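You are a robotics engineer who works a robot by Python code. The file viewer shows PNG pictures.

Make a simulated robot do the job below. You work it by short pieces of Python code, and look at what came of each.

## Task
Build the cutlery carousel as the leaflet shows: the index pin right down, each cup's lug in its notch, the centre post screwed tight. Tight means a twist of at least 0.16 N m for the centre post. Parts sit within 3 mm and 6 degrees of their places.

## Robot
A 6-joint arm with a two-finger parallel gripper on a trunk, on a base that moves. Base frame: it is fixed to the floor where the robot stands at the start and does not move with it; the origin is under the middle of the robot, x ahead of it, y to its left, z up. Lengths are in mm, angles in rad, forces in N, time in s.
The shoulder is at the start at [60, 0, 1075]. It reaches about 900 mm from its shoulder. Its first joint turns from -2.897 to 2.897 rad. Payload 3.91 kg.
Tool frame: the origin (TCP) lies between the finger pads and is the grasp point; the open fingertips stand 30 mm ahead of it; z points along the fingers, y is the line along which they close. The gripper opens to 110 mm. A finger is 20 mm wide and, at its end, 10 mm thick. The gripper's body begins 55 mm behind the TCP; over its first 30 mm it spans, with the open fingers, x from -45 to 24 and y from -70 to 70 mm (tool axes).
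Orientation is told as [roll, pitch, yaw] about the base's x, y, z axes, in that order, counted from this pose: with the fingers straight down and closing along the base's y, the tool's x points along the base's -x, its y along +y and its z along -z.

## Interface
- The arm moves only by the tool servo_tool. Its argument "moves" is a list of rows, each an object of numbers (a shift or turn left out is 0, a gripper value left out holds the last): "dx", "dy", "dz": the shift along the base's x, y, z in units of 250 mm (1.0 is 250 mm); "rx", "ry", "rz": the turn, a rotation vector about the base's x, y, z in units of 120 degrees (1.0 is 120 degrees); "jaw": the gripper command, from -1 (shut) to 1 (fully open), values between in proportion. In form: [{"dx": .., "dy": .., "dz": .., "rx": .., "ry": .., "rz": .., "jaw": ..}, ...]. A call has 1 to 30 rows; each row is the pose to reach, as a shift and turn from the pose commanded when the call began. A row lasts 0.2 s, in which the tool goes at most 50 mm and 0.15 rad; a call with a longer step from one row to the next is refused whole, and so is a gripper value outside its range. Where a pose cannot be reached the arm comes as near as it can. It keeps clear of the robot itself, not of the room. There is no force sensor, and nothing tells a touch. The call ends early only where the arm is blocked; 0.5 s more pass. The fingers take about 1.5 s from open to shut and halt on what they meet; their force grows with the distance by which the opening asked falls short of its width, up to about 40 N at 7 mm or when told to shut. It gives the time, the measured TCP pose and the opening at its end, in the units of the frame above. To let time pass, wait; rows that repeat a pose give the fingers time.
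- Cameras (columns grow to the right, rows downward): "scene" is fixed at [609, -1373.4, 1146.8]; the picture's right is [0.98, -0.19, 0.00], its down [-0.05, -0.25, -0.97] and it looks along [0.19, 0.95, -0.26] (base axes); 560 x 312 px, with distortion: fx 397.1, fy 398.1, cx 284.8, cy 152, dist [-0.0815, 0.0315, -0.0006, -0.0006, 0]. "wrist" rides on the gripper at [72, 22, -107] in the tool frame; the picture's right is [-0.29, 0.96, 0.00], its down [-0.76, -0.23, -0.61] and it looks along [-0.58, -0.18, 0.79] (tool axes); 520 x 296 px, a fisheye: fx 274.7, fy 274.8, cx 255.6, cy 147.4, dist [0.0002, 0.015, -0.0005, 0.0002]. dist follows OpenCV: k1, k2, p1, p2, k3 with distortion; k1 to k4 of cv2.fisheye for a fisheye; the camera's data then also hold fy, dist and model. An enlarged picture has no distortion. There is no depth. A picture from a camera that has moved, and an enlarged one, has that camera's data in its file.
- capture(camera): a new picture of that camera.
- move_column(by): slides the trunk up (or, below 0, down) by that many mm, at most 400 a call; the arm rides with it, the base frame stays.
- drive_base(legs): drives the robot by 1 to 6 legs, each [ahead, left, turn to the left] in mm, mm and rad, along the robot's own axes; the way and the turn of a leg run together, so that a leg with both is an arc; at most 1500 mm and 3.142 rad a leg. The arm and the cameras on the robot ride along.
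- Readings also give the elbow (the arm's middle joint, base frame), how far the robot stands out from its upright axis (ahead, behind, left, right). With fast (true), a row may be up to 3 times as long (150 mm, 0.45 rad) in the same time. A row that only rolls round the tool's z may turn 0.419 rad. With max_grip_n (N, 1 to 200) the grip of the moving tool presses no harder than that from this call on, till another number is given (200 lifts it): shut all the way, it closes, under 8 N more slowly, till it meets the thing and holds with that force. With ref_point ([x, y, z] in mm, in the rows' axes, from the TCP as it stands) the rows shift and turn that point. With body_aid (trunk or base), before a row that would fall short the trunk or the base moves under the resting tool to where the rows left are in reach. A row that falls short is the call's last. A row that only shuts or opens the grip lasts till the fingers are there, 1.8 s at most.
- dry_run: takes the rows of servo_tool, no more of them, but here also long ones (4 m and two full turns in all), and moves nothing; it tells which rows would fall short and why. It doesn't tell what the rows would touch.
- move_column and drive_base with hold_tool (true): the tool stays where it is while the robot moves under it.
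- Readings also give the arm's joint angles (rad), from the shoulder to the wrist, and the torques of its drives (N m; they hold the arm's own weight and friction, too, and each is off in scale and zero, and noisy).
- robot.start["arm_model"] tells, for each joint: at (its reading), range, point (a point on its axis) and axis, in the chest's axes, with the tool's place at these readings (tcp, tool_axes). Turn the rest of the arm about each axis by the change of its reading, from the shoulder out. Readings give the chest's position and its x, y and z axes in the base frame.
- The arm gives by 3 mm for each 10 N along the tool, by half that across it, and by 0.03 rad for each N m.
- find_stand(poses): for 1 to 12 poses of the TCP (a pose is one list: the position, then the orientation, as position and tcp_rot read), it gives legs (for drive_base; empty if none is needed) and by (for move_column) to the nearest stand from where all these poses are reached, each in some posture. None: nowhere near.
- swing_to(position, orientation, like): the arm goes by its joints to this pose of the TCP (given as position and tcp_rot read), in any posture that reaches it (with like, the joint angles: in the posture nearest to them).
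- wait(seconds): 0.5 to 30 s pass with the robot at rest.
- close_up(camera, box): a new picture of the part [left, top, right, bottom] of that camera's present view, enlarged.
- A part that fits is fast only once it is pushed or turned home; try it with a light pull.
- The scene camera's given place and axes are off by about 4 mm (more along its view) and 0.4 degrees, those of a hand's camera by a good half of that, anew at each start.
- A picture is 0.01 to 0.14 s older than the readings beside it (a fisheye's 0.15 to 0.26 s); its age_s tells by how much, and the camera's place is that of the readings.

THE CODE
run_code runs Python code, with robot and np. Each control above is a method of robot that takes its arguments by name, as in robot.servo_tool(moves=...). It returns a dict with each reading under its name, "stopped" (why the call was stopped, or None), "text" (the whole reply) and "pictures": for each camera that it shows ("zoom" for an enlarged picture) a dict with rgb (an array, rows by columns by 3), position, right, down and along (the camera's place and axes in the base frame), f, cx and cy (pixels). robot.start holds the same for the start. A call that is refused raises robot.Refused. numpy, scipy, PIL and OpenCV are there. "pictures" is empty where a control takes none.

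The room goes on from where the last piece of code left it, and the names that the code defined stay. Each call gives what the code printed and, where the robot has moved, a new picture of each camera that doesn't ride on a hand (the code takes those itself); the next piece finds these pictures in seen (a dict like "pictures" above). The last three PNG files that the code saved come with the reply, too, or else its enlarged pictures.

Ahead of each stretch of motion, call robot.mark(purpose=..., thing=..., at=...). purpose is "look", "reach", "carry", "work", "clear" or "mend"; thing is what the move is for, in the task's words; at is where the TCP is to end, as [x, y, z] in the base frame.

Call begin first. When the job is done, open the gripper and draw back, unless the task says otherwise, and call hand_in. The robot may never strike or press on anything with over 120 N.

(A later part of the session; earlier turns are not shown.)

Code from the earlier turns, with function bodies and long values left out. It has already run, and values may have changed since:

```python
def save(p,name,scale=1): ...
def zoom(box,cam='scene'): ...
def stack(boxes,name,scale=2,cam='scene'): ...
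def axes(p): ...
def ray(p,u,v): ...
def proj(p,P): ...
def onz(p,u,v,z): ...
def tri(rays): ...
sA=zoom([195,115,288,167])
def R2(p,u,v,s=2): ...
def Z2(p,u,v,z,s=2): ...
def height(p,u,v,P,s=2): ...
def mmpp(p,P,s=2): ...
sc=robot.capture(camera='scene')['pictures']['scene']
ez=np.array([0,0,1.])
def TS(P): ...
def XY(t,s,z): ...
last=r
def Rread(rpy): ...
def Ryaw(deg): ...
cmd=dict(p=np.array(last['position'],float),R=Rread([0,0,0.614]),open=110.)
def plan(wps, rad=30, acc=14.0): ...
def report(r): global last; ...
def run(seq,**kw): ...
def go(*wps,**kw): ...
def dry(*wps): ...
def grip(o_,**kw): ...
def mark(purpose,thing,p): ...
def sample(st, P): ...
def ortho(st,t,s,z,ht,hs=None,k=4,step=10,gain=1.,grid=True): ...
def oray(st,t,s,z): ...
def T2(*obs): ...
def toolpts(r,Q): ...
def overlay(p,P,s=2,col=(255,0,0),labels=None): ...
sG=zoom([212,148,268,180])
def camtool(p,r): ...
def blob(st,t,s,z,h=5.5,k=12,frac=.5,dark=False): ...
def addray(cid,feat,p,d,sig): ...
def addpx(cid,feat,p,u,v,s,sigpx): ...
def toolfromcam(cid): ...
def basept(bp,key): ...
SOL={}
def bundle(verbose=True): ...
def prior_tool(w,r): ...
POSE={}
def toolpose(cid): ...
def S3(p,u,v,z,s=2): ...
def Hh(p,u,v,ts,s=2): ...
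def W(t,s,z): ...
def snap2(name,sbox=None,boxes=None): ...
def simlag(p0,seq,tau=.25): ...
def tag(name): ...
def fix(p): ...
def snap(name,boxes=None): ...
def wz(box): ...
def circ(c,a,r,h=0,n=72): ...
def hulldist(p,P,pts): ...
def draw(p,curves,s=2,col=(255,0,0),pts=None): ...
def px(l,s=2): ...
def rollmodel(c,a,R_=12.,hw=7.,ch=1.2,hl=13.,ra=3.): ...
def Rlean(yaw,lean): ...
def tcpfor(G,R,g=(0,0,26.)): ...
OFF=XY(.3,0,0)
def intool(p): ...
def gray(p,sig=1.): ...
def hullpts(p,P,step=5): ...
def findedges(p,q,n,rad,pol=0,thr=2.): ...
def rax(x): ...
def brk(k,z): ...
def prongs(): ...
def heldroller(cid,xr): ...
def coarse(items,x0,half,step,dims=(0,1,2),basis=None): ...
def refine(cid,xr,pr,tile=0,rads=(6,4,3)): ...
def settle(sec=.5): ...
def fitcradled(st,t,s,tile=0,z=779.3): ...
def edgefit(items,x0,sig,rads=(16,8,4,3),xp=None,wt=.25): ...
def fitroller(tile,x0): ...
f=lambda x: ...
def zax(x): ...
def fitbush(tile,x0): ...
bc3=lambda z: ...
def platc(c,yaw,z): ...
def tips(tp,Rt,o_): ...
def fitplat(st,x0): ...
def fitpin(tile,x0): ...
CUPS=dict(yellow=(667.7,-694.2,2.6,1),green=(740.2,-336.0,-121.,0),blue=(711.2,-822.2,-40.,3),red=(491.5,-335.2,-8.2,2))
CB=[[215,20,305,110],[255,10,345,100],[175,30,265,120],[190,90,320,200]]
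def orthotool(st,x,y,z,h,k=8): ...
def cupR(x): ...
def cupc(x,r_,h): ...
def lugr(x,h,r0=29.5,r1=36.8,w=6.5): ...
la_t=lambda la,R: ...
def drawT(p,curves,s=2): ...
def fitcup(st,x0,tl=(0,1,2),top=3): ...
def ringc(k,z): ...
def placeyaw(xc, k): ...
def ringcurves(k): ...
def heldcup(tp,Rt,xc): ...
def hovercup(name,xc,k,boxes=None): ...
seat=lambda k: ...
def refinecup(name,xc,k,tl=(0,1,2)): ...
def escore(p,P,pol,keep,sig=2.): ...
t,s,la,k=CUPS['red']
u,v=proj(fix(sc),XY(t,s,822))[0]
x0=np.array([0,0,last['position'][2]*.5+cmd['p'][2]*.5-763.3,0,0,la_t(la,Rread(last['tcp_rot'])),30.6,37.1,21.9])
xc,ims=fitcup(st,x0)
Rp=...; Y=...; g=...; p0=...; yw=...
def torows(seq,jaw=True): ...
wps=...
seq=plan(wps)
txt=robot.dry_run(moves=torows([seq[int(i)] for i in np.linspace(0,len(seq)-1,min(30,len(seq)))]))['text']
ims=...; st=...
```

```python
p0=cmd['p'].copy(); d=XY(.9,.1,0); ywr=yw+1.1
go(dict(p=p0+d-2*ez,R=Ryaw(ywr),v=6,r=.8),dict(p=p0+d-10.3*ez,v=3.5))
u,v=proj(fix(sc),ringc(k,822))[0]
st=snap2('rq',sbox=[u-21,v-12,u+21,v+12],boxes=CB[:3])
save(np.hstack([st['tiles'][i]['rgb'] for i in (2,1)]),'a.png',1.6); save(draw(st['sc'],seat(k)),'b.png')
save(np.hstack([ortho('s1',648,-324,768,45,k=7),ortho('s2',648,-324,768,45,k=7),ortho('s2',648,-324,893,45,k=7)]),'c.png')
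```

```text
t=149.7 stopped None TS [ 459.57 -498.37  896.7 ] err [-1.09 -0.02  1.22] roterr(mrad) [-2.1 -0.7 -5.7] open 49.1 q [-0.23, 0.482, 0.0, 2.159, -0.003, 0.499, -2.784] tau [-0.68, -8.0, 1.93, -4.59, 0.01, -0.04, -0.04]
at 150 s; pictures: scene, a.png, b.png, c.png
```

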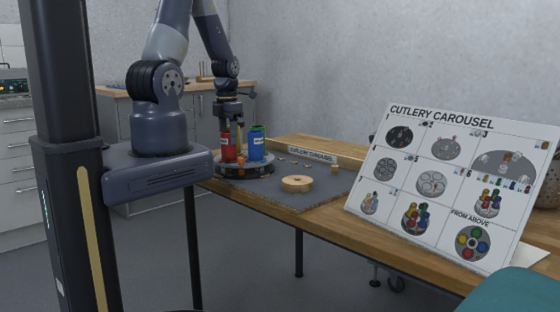

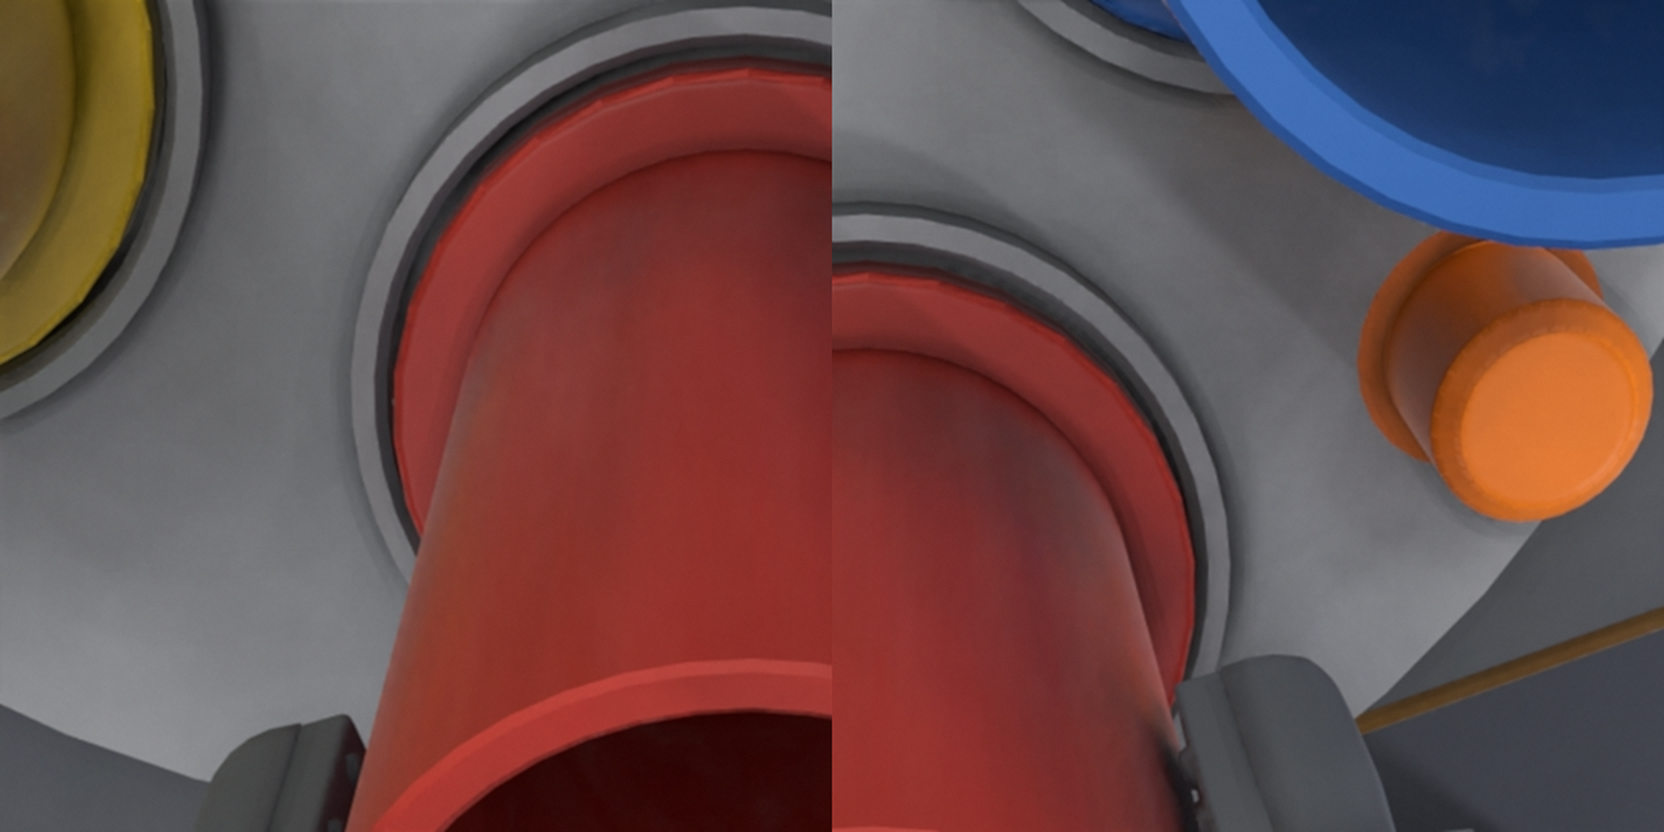

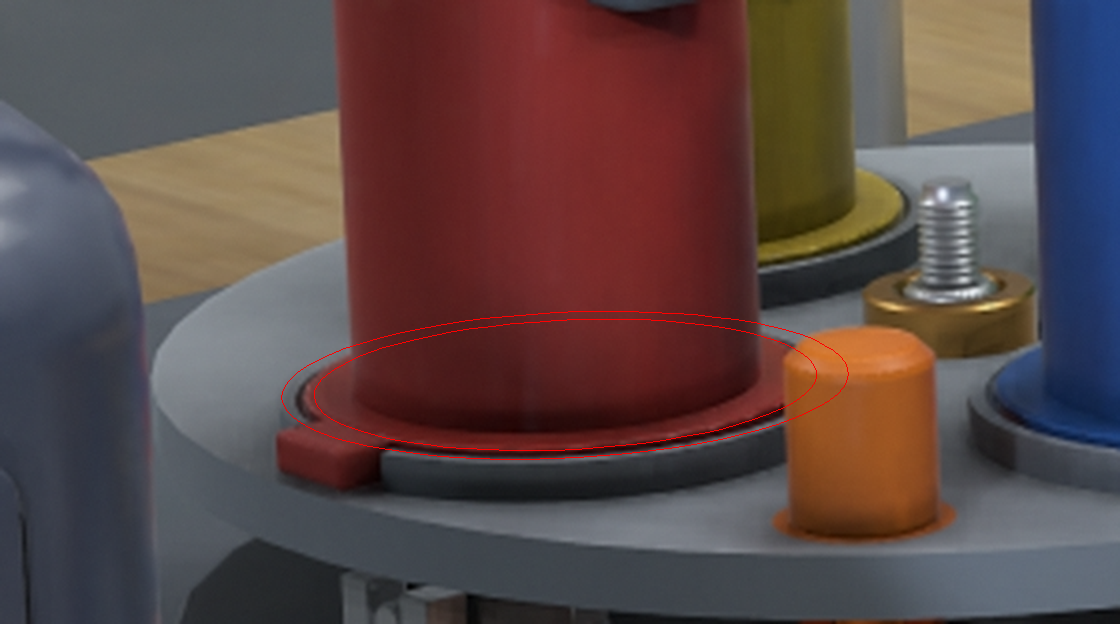

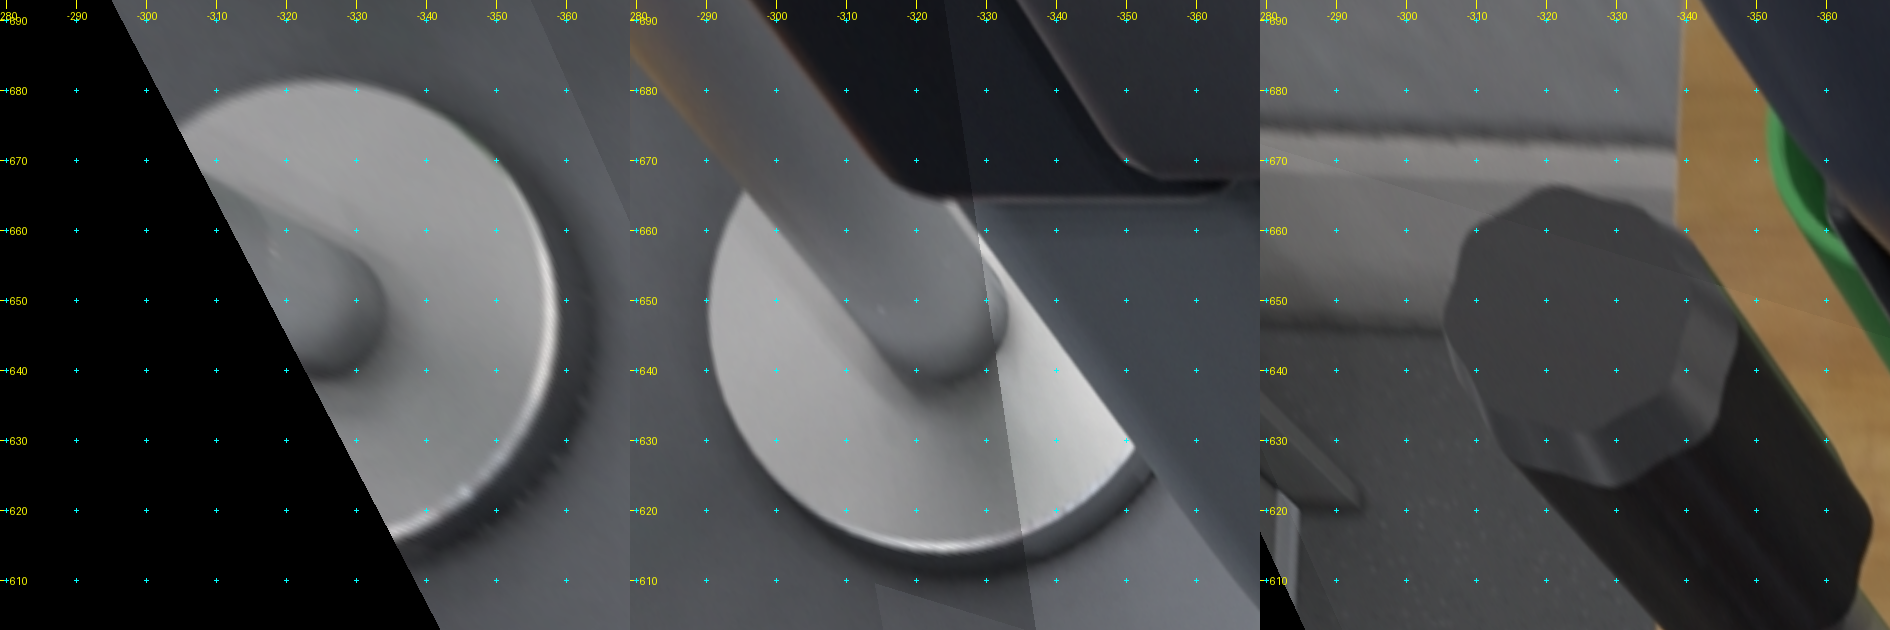

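```python
postp=(648.1,-323.8); print('knob top',Hh(sA,533,70,postp),'knob foot',Hh(sA,535,143,postp),'flange top',Hh(sG,850,147,postp,3))
mark('clear','red cup',cmd['p']+50*ez)
grip(66)
t,s=postp
mark('reach','centre post',W(t,s,900))
go(dict(p=cmd['p']+58*ez,v=22,r=8),dict(p=W(t,s,952),R=Ryaw(161.5),open=58,v=40,r=10),dict(p=W(t,s,900),v=13))
settle()
u,v=proj(fix(sc),XY(t,s,880))[0]
PBX=[[215,60,305,150],[215,5,305,95]]
st=snap2('oh',sbox=[u-21,v-12,u+21,v+12],boxes=PBX)
POSE['oh']=(cmd['p']+OFF,cmd['R'])
save(st['w'],'a.png',2); save(st['sc'],'b.png',2); save(orthotool(st,0,0,900-893.2,32,k=14),'c.png')
```

```text
knob top 893.1819426207209 knob foot 869.8314701167119 flange top 767.3975614545586
t=150.5 stopped None TS [ 459.54 -498.23  895.7 ] err [-1.12  0.12  0.22] roterr(mrad) [-2.1 -0.8 -0.7] open 65.9 q [-0.23, 0.487, 0.0, 2.159, -0.003, 0.496, -2.791] tau [-0.96, -8.96, 2.02, -4.37, -0.2, 0.09, 0.03]
t=154.5 stopped None TS [ 646.44 -324.29  901.2 ] err [-1.36 -0.49  1.2 ] roterr(mrad) [ 0.6 -4.4 -3.5] open 57.8 q [-0.478, 0.88, 0.0, 1.328, 0.0, 0.93, -2.339] tau [-0.45, -15.38, 1.94, -7.03, 0.0, 0.11, -0.01]
t=155.0 stopped None TS [ 646.44 -324.29  901.1 ] err [-1.36 -0.49  1.1 ] roterr(mrad) [ 0.6 -4.4 -3.5] open 57.8 q [-0.478, 0.88, 0.0, 1.328, 0.0, 0.93, -2.339] tau [-0.59, -15.33, 2.01, -7.75, -0.14, 0.03, 0.04]
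at 155 s; pictures: scene, a.png, b.png, c.png
```

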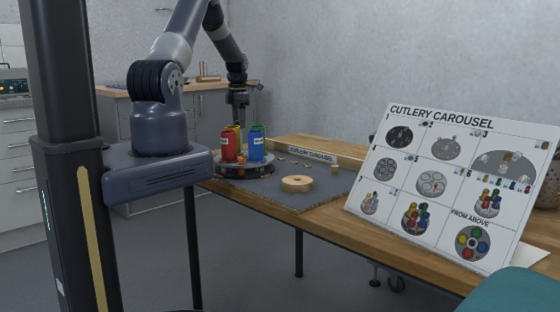

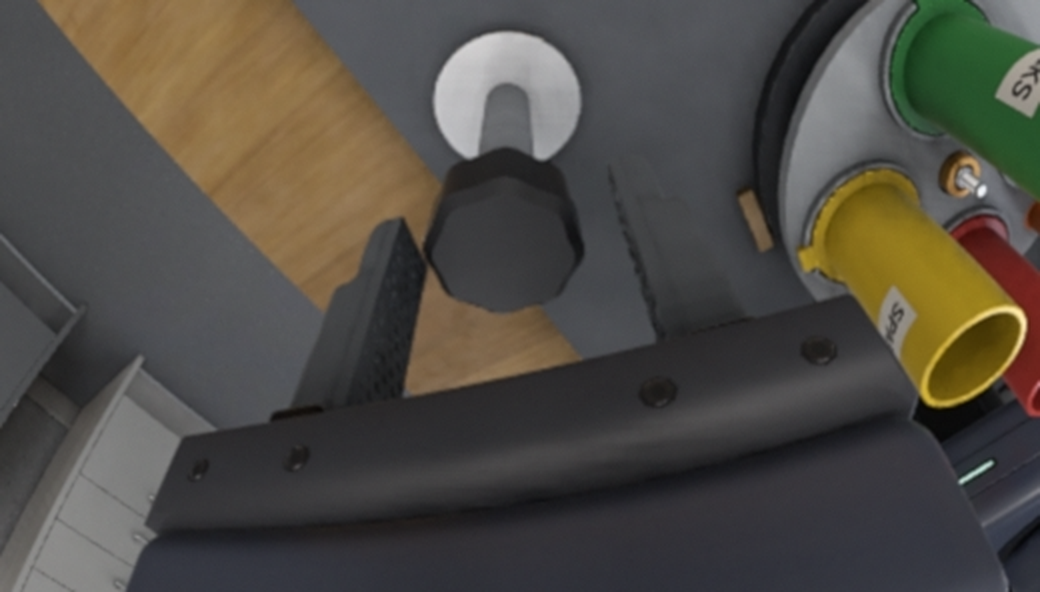

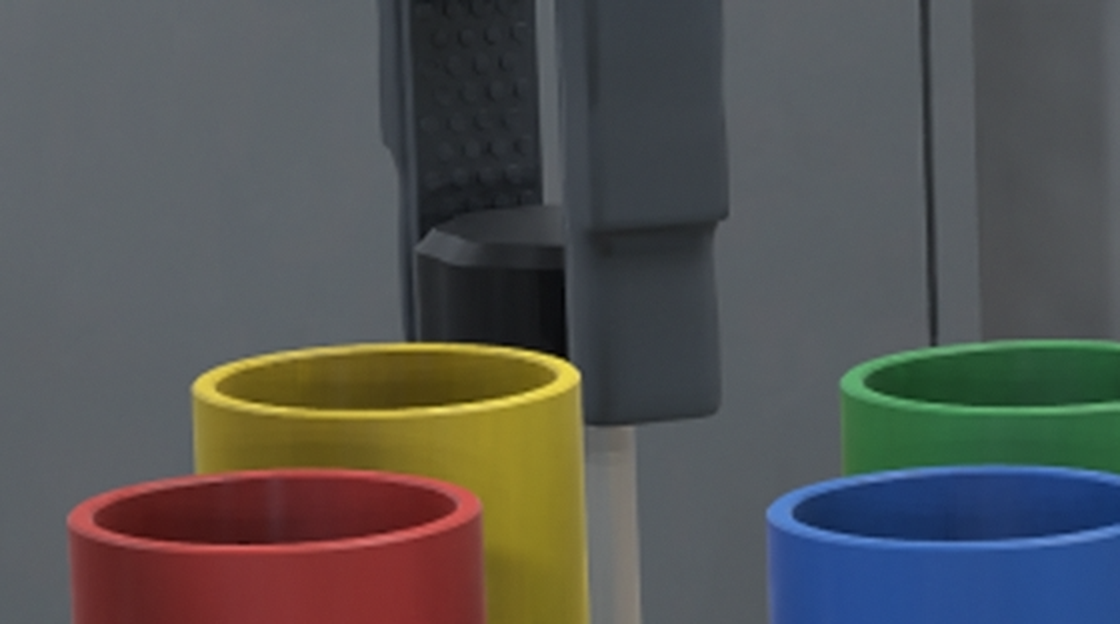

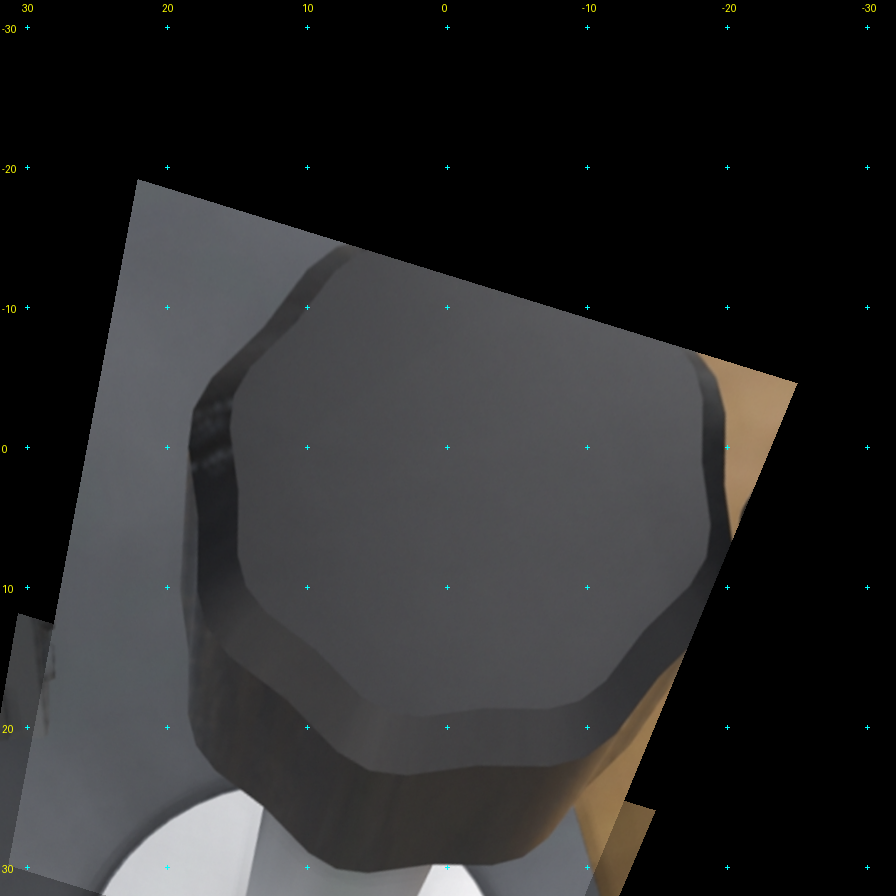

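```python
wz([205,85,305,170])
def knob(x,r_,h,amp=.033):
    th=np.linspace(0,2*np.pi,160,endpoint=False); rr=r_*(1+amp*np.cos(8*(th-x[5]-np.pi/8)))
    return x[:3]+cupR(x).apply(np.c_[rr*np.cos(th),rr*np.sin(th),np.full_like(th,h)])
def postc(x,r_,h): return x[:3]+cupR(x).apply(circ([0,0,h],[0,0,1],r_,n=120))   # h below the knob's top
def fitpost(st,x0,keepf=None,useknob=True,sig=None):
    T=[intool(t_) for t_ in st['tiles']]
    fl=lambda x:np.vstack([postc(x,x[6]-.6,125.5),postc(x,x[6],126.1),postc(x,x[6],129.3),postc(x,x[6]-.6,129.9)])
    kn=lambda x:np.vstack([knob(x,x[7]-2.6,0),knob(x,x[7],2.6),knob(x,x[7],23.3)])
    items=[(T[1],fl,0,keepf or (lambda q,n:(n[:,1]<.55)))]
    items+=[(T[2],kn,0,lambda q,n:abs(n[:,0])<.8)]
    items+=[(T[1],lambda x:np.vstack([postc(x,x[8],85),postc(x,x[8],122)]),0,lambda q,n:abs(n[:,0])>.97)]
    x,ims=edgefit(items,x0,sig or [2,2,.4,.01,.01,.06,.3,.4,.4],rads=(22,10,5,3)); print('knob top',x[:3],'foot',x[:3]+cupR(x).apply([0,0,129.9]),np.degrees(x[3:6]),x[6:]); return x,ims
xo,ims=fitpost(st,np.array([1.3,-1.7,7.7,0,0,0,33.5,20.2,9.3])); save(np.hstack(ims),'a.png',.8)
```

```text
edges [168, 101, 44] median px 0.36 inliers 0.83
knob top [ 1.25 -1.79  7.86] foot [  1.18  -1.71 137.76] [-0.04 -0.03 -3.12] [33.08 19.83  9.97]
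at 155 s; pictures: a.png
```

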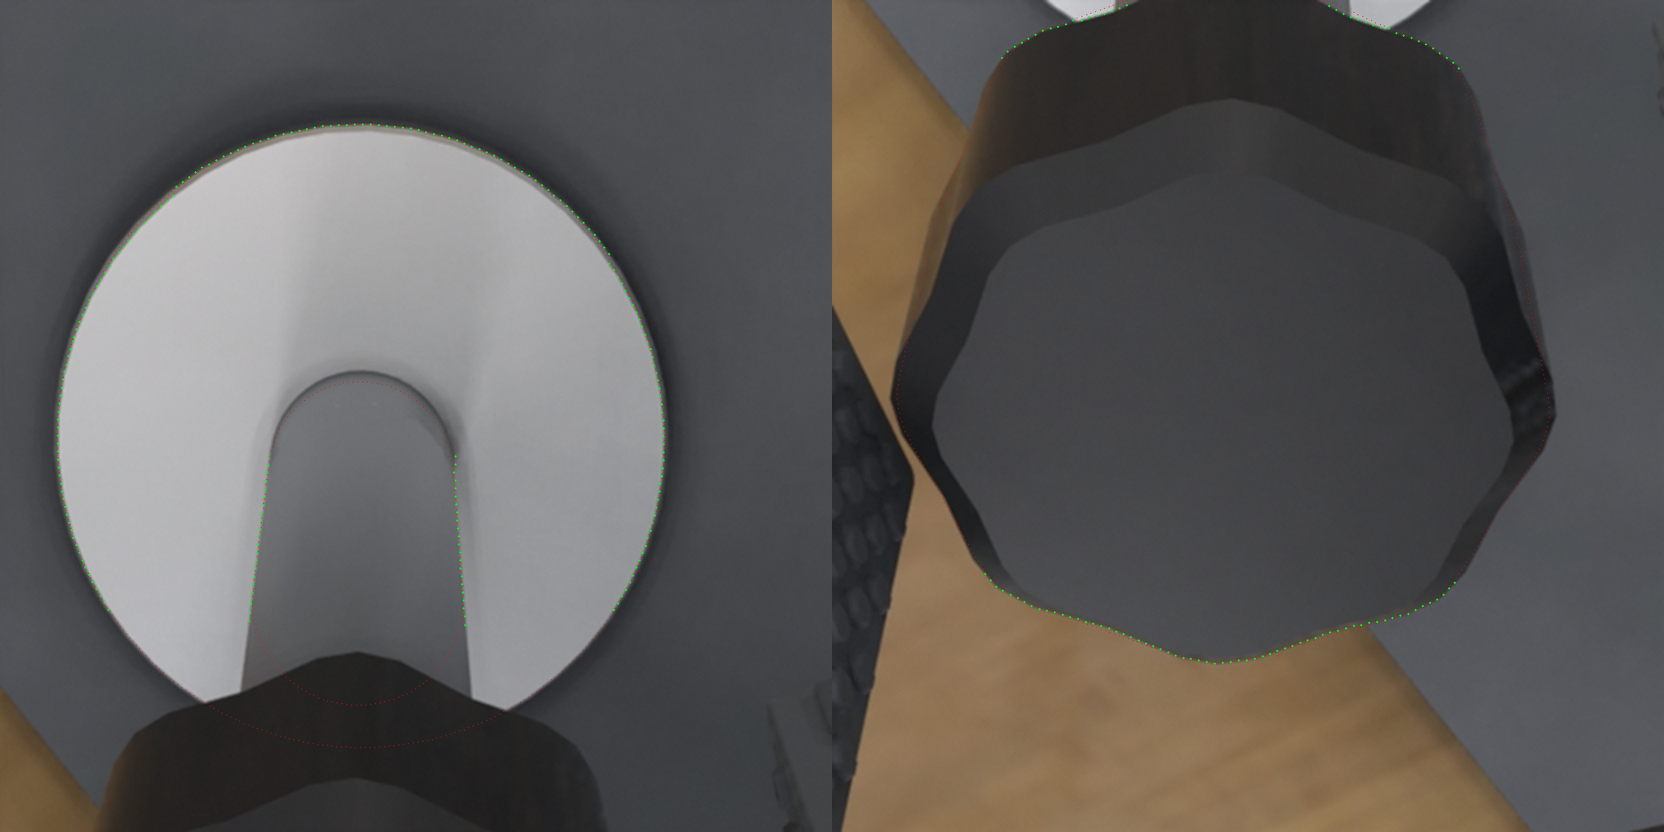

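```python
hd=161.5-np.degrees(xo[5])
go(dict(p=cmd['p']+cmd['R'].apply([1.1,-1.6,1.0]),R=Ryaw(hd),v=10))
grip(0,max_grip_n=40)
PBX=[[215,60,305,150],[215,5,305,95],[205,85,305,170]]
st=snap2('og',sbox=[u-21,v-12,u+21,v+12],boxes=PBX)
xo,ims=fitpost(st,np.array([0,0,last['position'][2]*.5+cmd['p'][2]*.5+.3-893.2,0,0,0,33.05,19.85,10])); save(np.hstack(ims),'a.png',.8)
# cups' top rims on the platter, from the scene camera
u2,v2=proj(fix(sc),bc3(900))[0]; zt=zoom([u2-30,v2-17,u2+30,v2+17]); cvt=[circ(ringc(k_,901.6),ez,24.85) for k_ in range(4)]
save(draw(zt,cvt,3),'b.png')
```

```text
t=155.8 stopped None TS [ 648.39 -322.23  898.4 ] err [-0.96  0.4  -0.6 ] roterr(mrad) [-1.8 -2.6  0. ] open 57.8 q [-0.48, 0.885, 0.0, 1.319, -0.002, 0.937, -2.395] tau [-0.74, -15.69, 1.94, -7.71, -0.16, 0.09, -0.02]
t=156.8 stopped None TS [ 647.43 -322.54  899.1 ] err [-1.92  0.09  0.1 ] roterr(mrad) [-1.5 -1.7  2. ] open 40.7 q [-0.48, 0.887, 0.0, 1.318, 0.0, 0.935, -2.396] tau [-0.88, -15.77, 1.91, -8.87, -0.1, -0.08, 0.08]
edges [168, 106, 45] median px 0.37 inliers 0.82
knob top [0.97 0.04 6.22] foot [  1.14  -0.35 136.12] [ 0.17  0.07 -0.55] [33.02 19.71 10.02]
at 157 s; pictures: scene, a.png, b.png
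```

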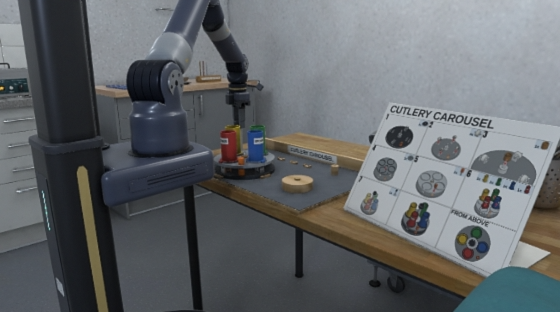

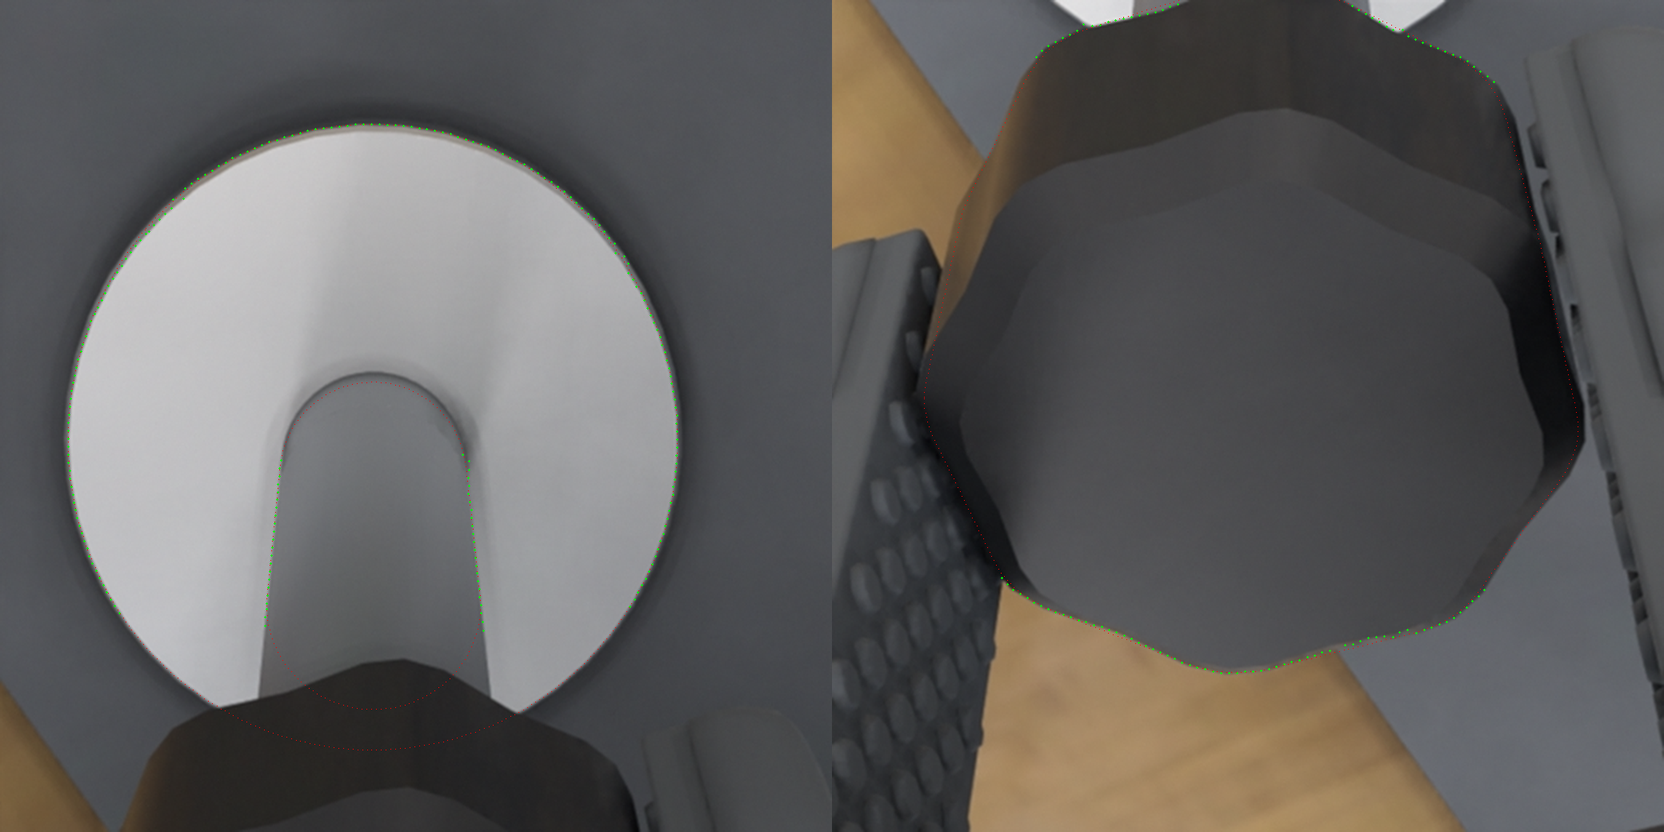

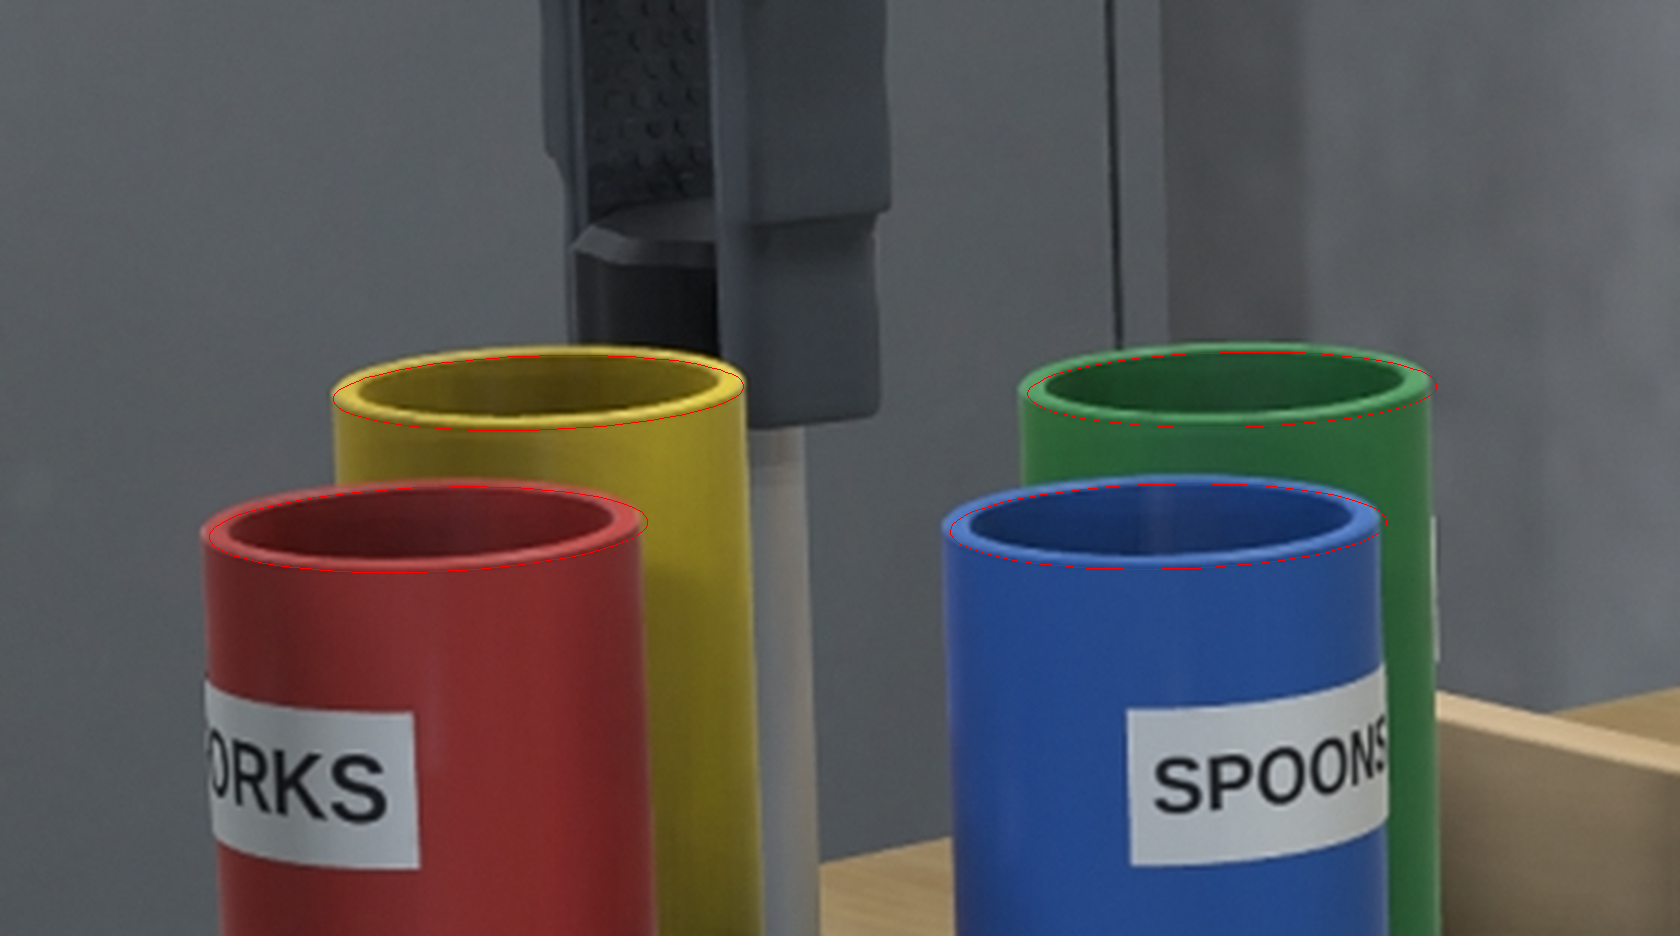

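```python
gf=xo[:3]+cupR(xo).apply([0,0,129.9]); Rp=cmd['R']
mark('carry','centre post',tcpfor(bc3(826),Rp,gf))
go(dict(p=cmd['p']+165*ez,v=34,r=35),dict(p=tcpfor(bc3(928)-OFF,Rp,gf),v=30,r=6),dict(p=tcpfor(bc3(908)-OFF,Rp,gf),v=7))
settle()
st=snap2('op',sbox=[u2-30,v2-17,u2+30,v2+17],boxes=PBX+[[160,10,260,110],[260,0,360,100],[205,0,315,110]])
tp,Rt=cmd['p']+OFF,cmd['R']; POSE['op']=(tp,Rt)
xo2,ims=fitpost(st,xo)
cvt=[circ(ringc(k_,902.4),ez,24.85) for k_ in range(4)]; cv=cvt+[tp+Rt.apply(postc(xo2,33,h)) for h in (125.8,129.6)]
save(draw(st['sc'],cv,3),'b.png'); save(ortho('op',*SOL['base'][:2],902.4,75,k=7),'a.png'); save(draw(st['tiles'][5],cv),'c.png')
```

```text
t=160.5 stopped None TS [ 517.76 -502.13 1044.7 ] err [-0.31 -1.12  0.58] roterr(mrad) [-2.6  1.8  3. ] open 40.7 q [-0.182, 0.223, 0.0, 1.843, -0.002, 1.077, -2.695] tau [-0.91, -7.83, 2.21, -9.67, -0.16, 0.1, 0.07]
t=161.0 stopped None TS [ 517.87 -501.97 1044.9 ] err [-0.19 -0.95  0.78] roterr(mrad) [-2.6  1.8  3. ] open 40.7 q [-0.182, 0.223, 0.0, 1.843, -0.002, 1.077, -2.695] tau [-0.2, -8.19, 2.01, -9.42, -0.15, 0.09, 0.02]
edges [168, 107, 42] median px 0.54 inliers 0.86
knob top [ 1.08 -0.07  6.21] foot [  0.93  -0.26 136.11] [ 0.08 -0.07 -0.87] [33.19 19.71 10.05]
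at 161 s; pictures: scene, b.png, a.png, c.png
```

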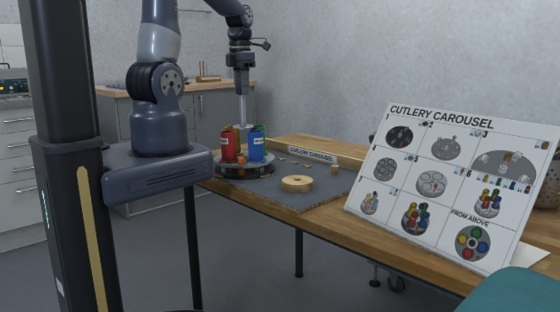

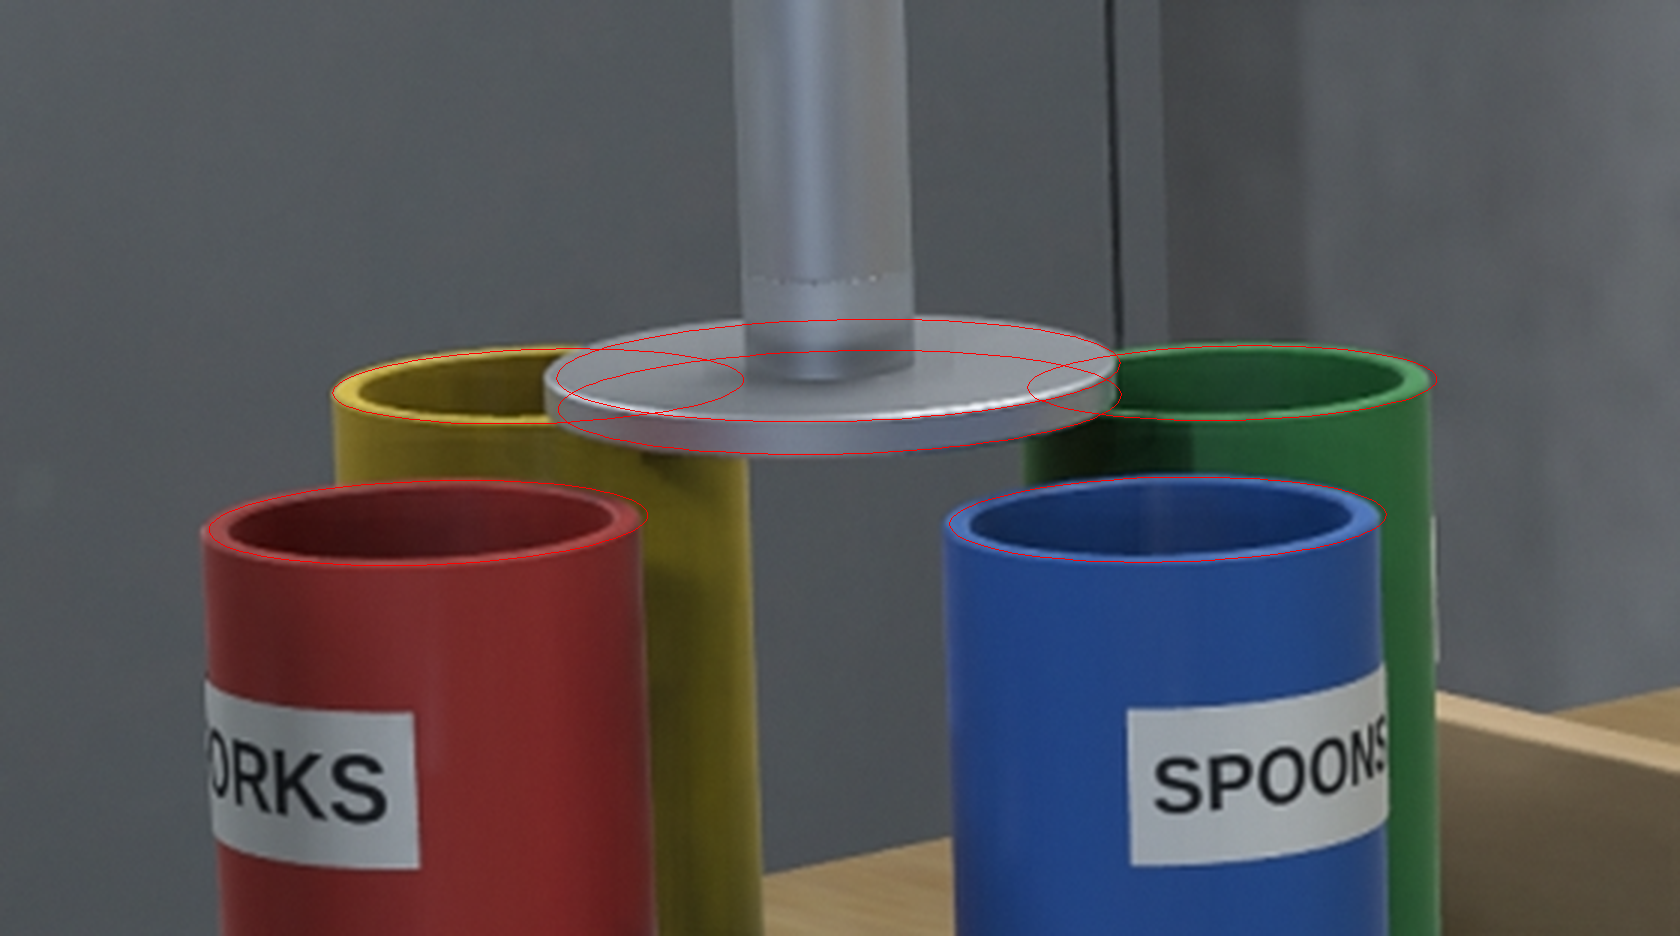

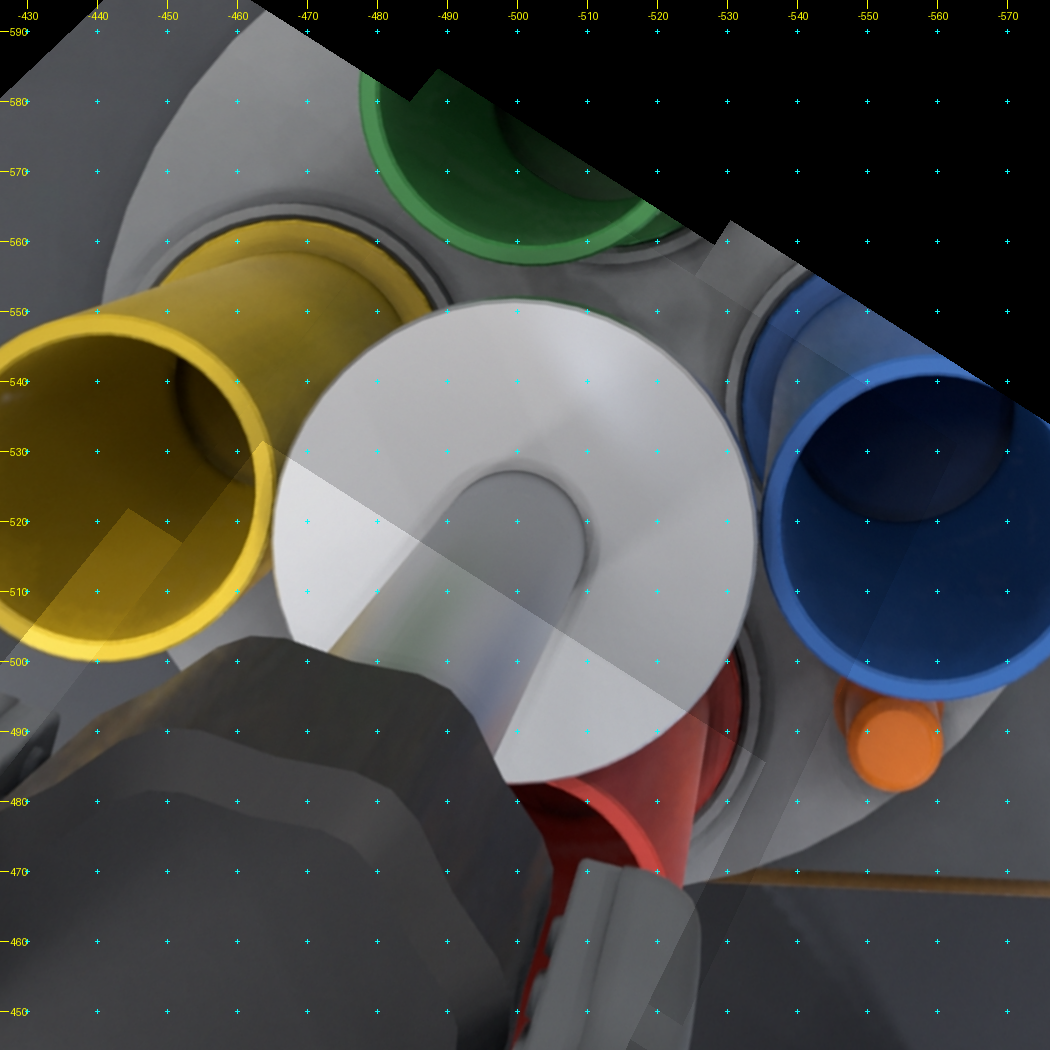

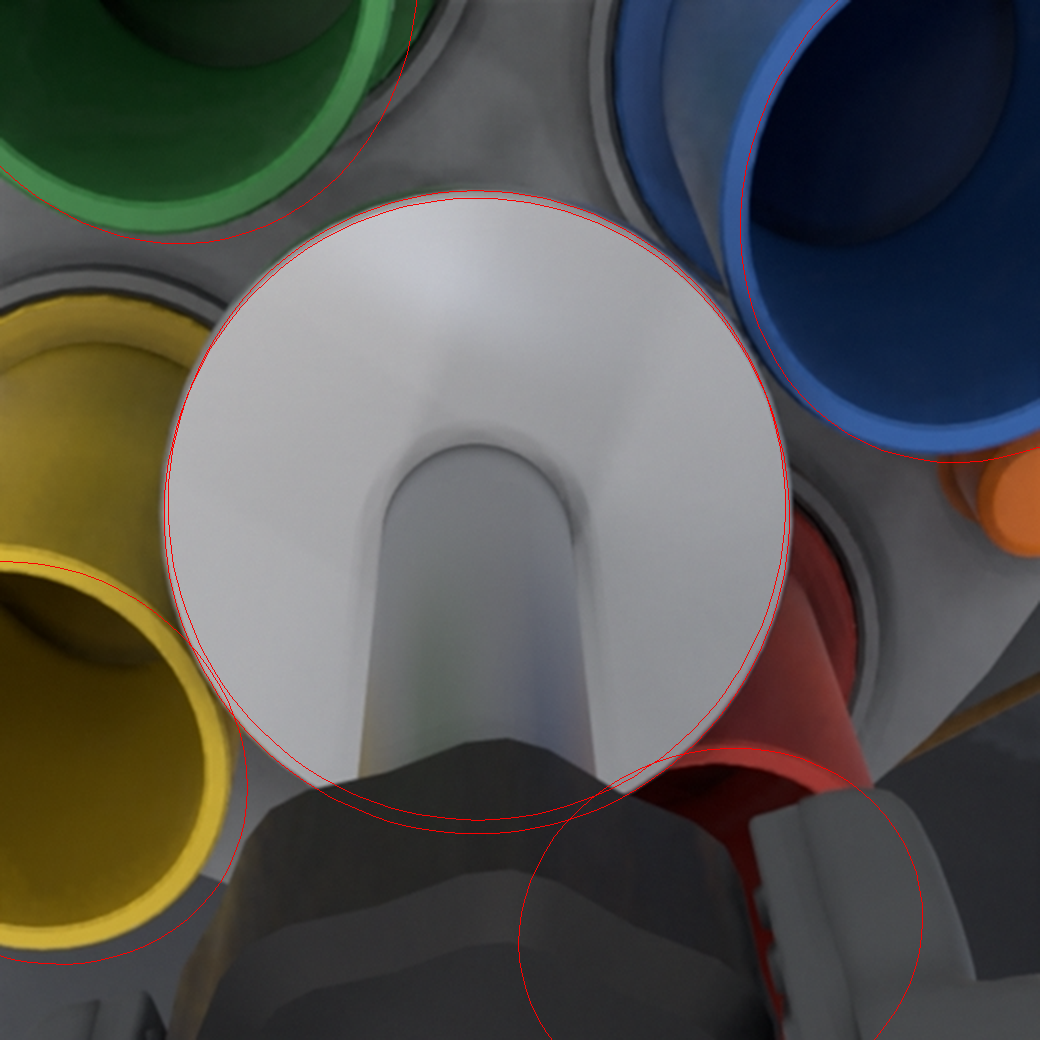

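```python
p0=cmd['p'].copy(); d=XY(1.7,.9,0)
go(dict(p=p0+d-1.5*ez,v=2.5,r=.8),dict(p=p0+d-9.5*ez,v=3.5))
settle()
st=snap2('oq',sbox=[u2-30,v2-17,u2+30,v2+17],boxes=PBX[:1]+[[205,0,315,110]])
tp,Rt=cmd['p']+OFF-d,cmd['R']; POSE['oq']=(tp,Rt)
cv=cvt+[tp+Rt.apply(postc(xo2,33,h)) for h in (125.8,)]
save(draw(st['sc'],cv,3),'b.png'); save(draw(st['tiles'][1],cv),'c.png')
```

```text
t=162.0 stopped None TS [ 518.82 -500.8  1035.  ] err [-0.94 -0.69  0.38] roterr(mrad) [-2.6  1.8  3. ] open 40.7 q [-0.182, 0.244, 0.0, 1.854, -0.002, 1.045, -2.693] tau [-0.12, -8.26, 2.01, -8.6, -0.09, 0.02, 0.02]
t=162.5 stopped None TS [ 518.82 -500.8  1035.1 ] err [-0.94 -0.69  0.48] roterr(mrad) [-2.6  1.8  3. ] open 40.7 q [-0.182, 0.244, 0.0, 1.854, -0.002, 1.045, -2.693] tau [-0.16, -8.05, 1.88, -8.69, -0.11, 0.02, 0.03]
at 163 s; pictures: scene, b.png, c.png
```

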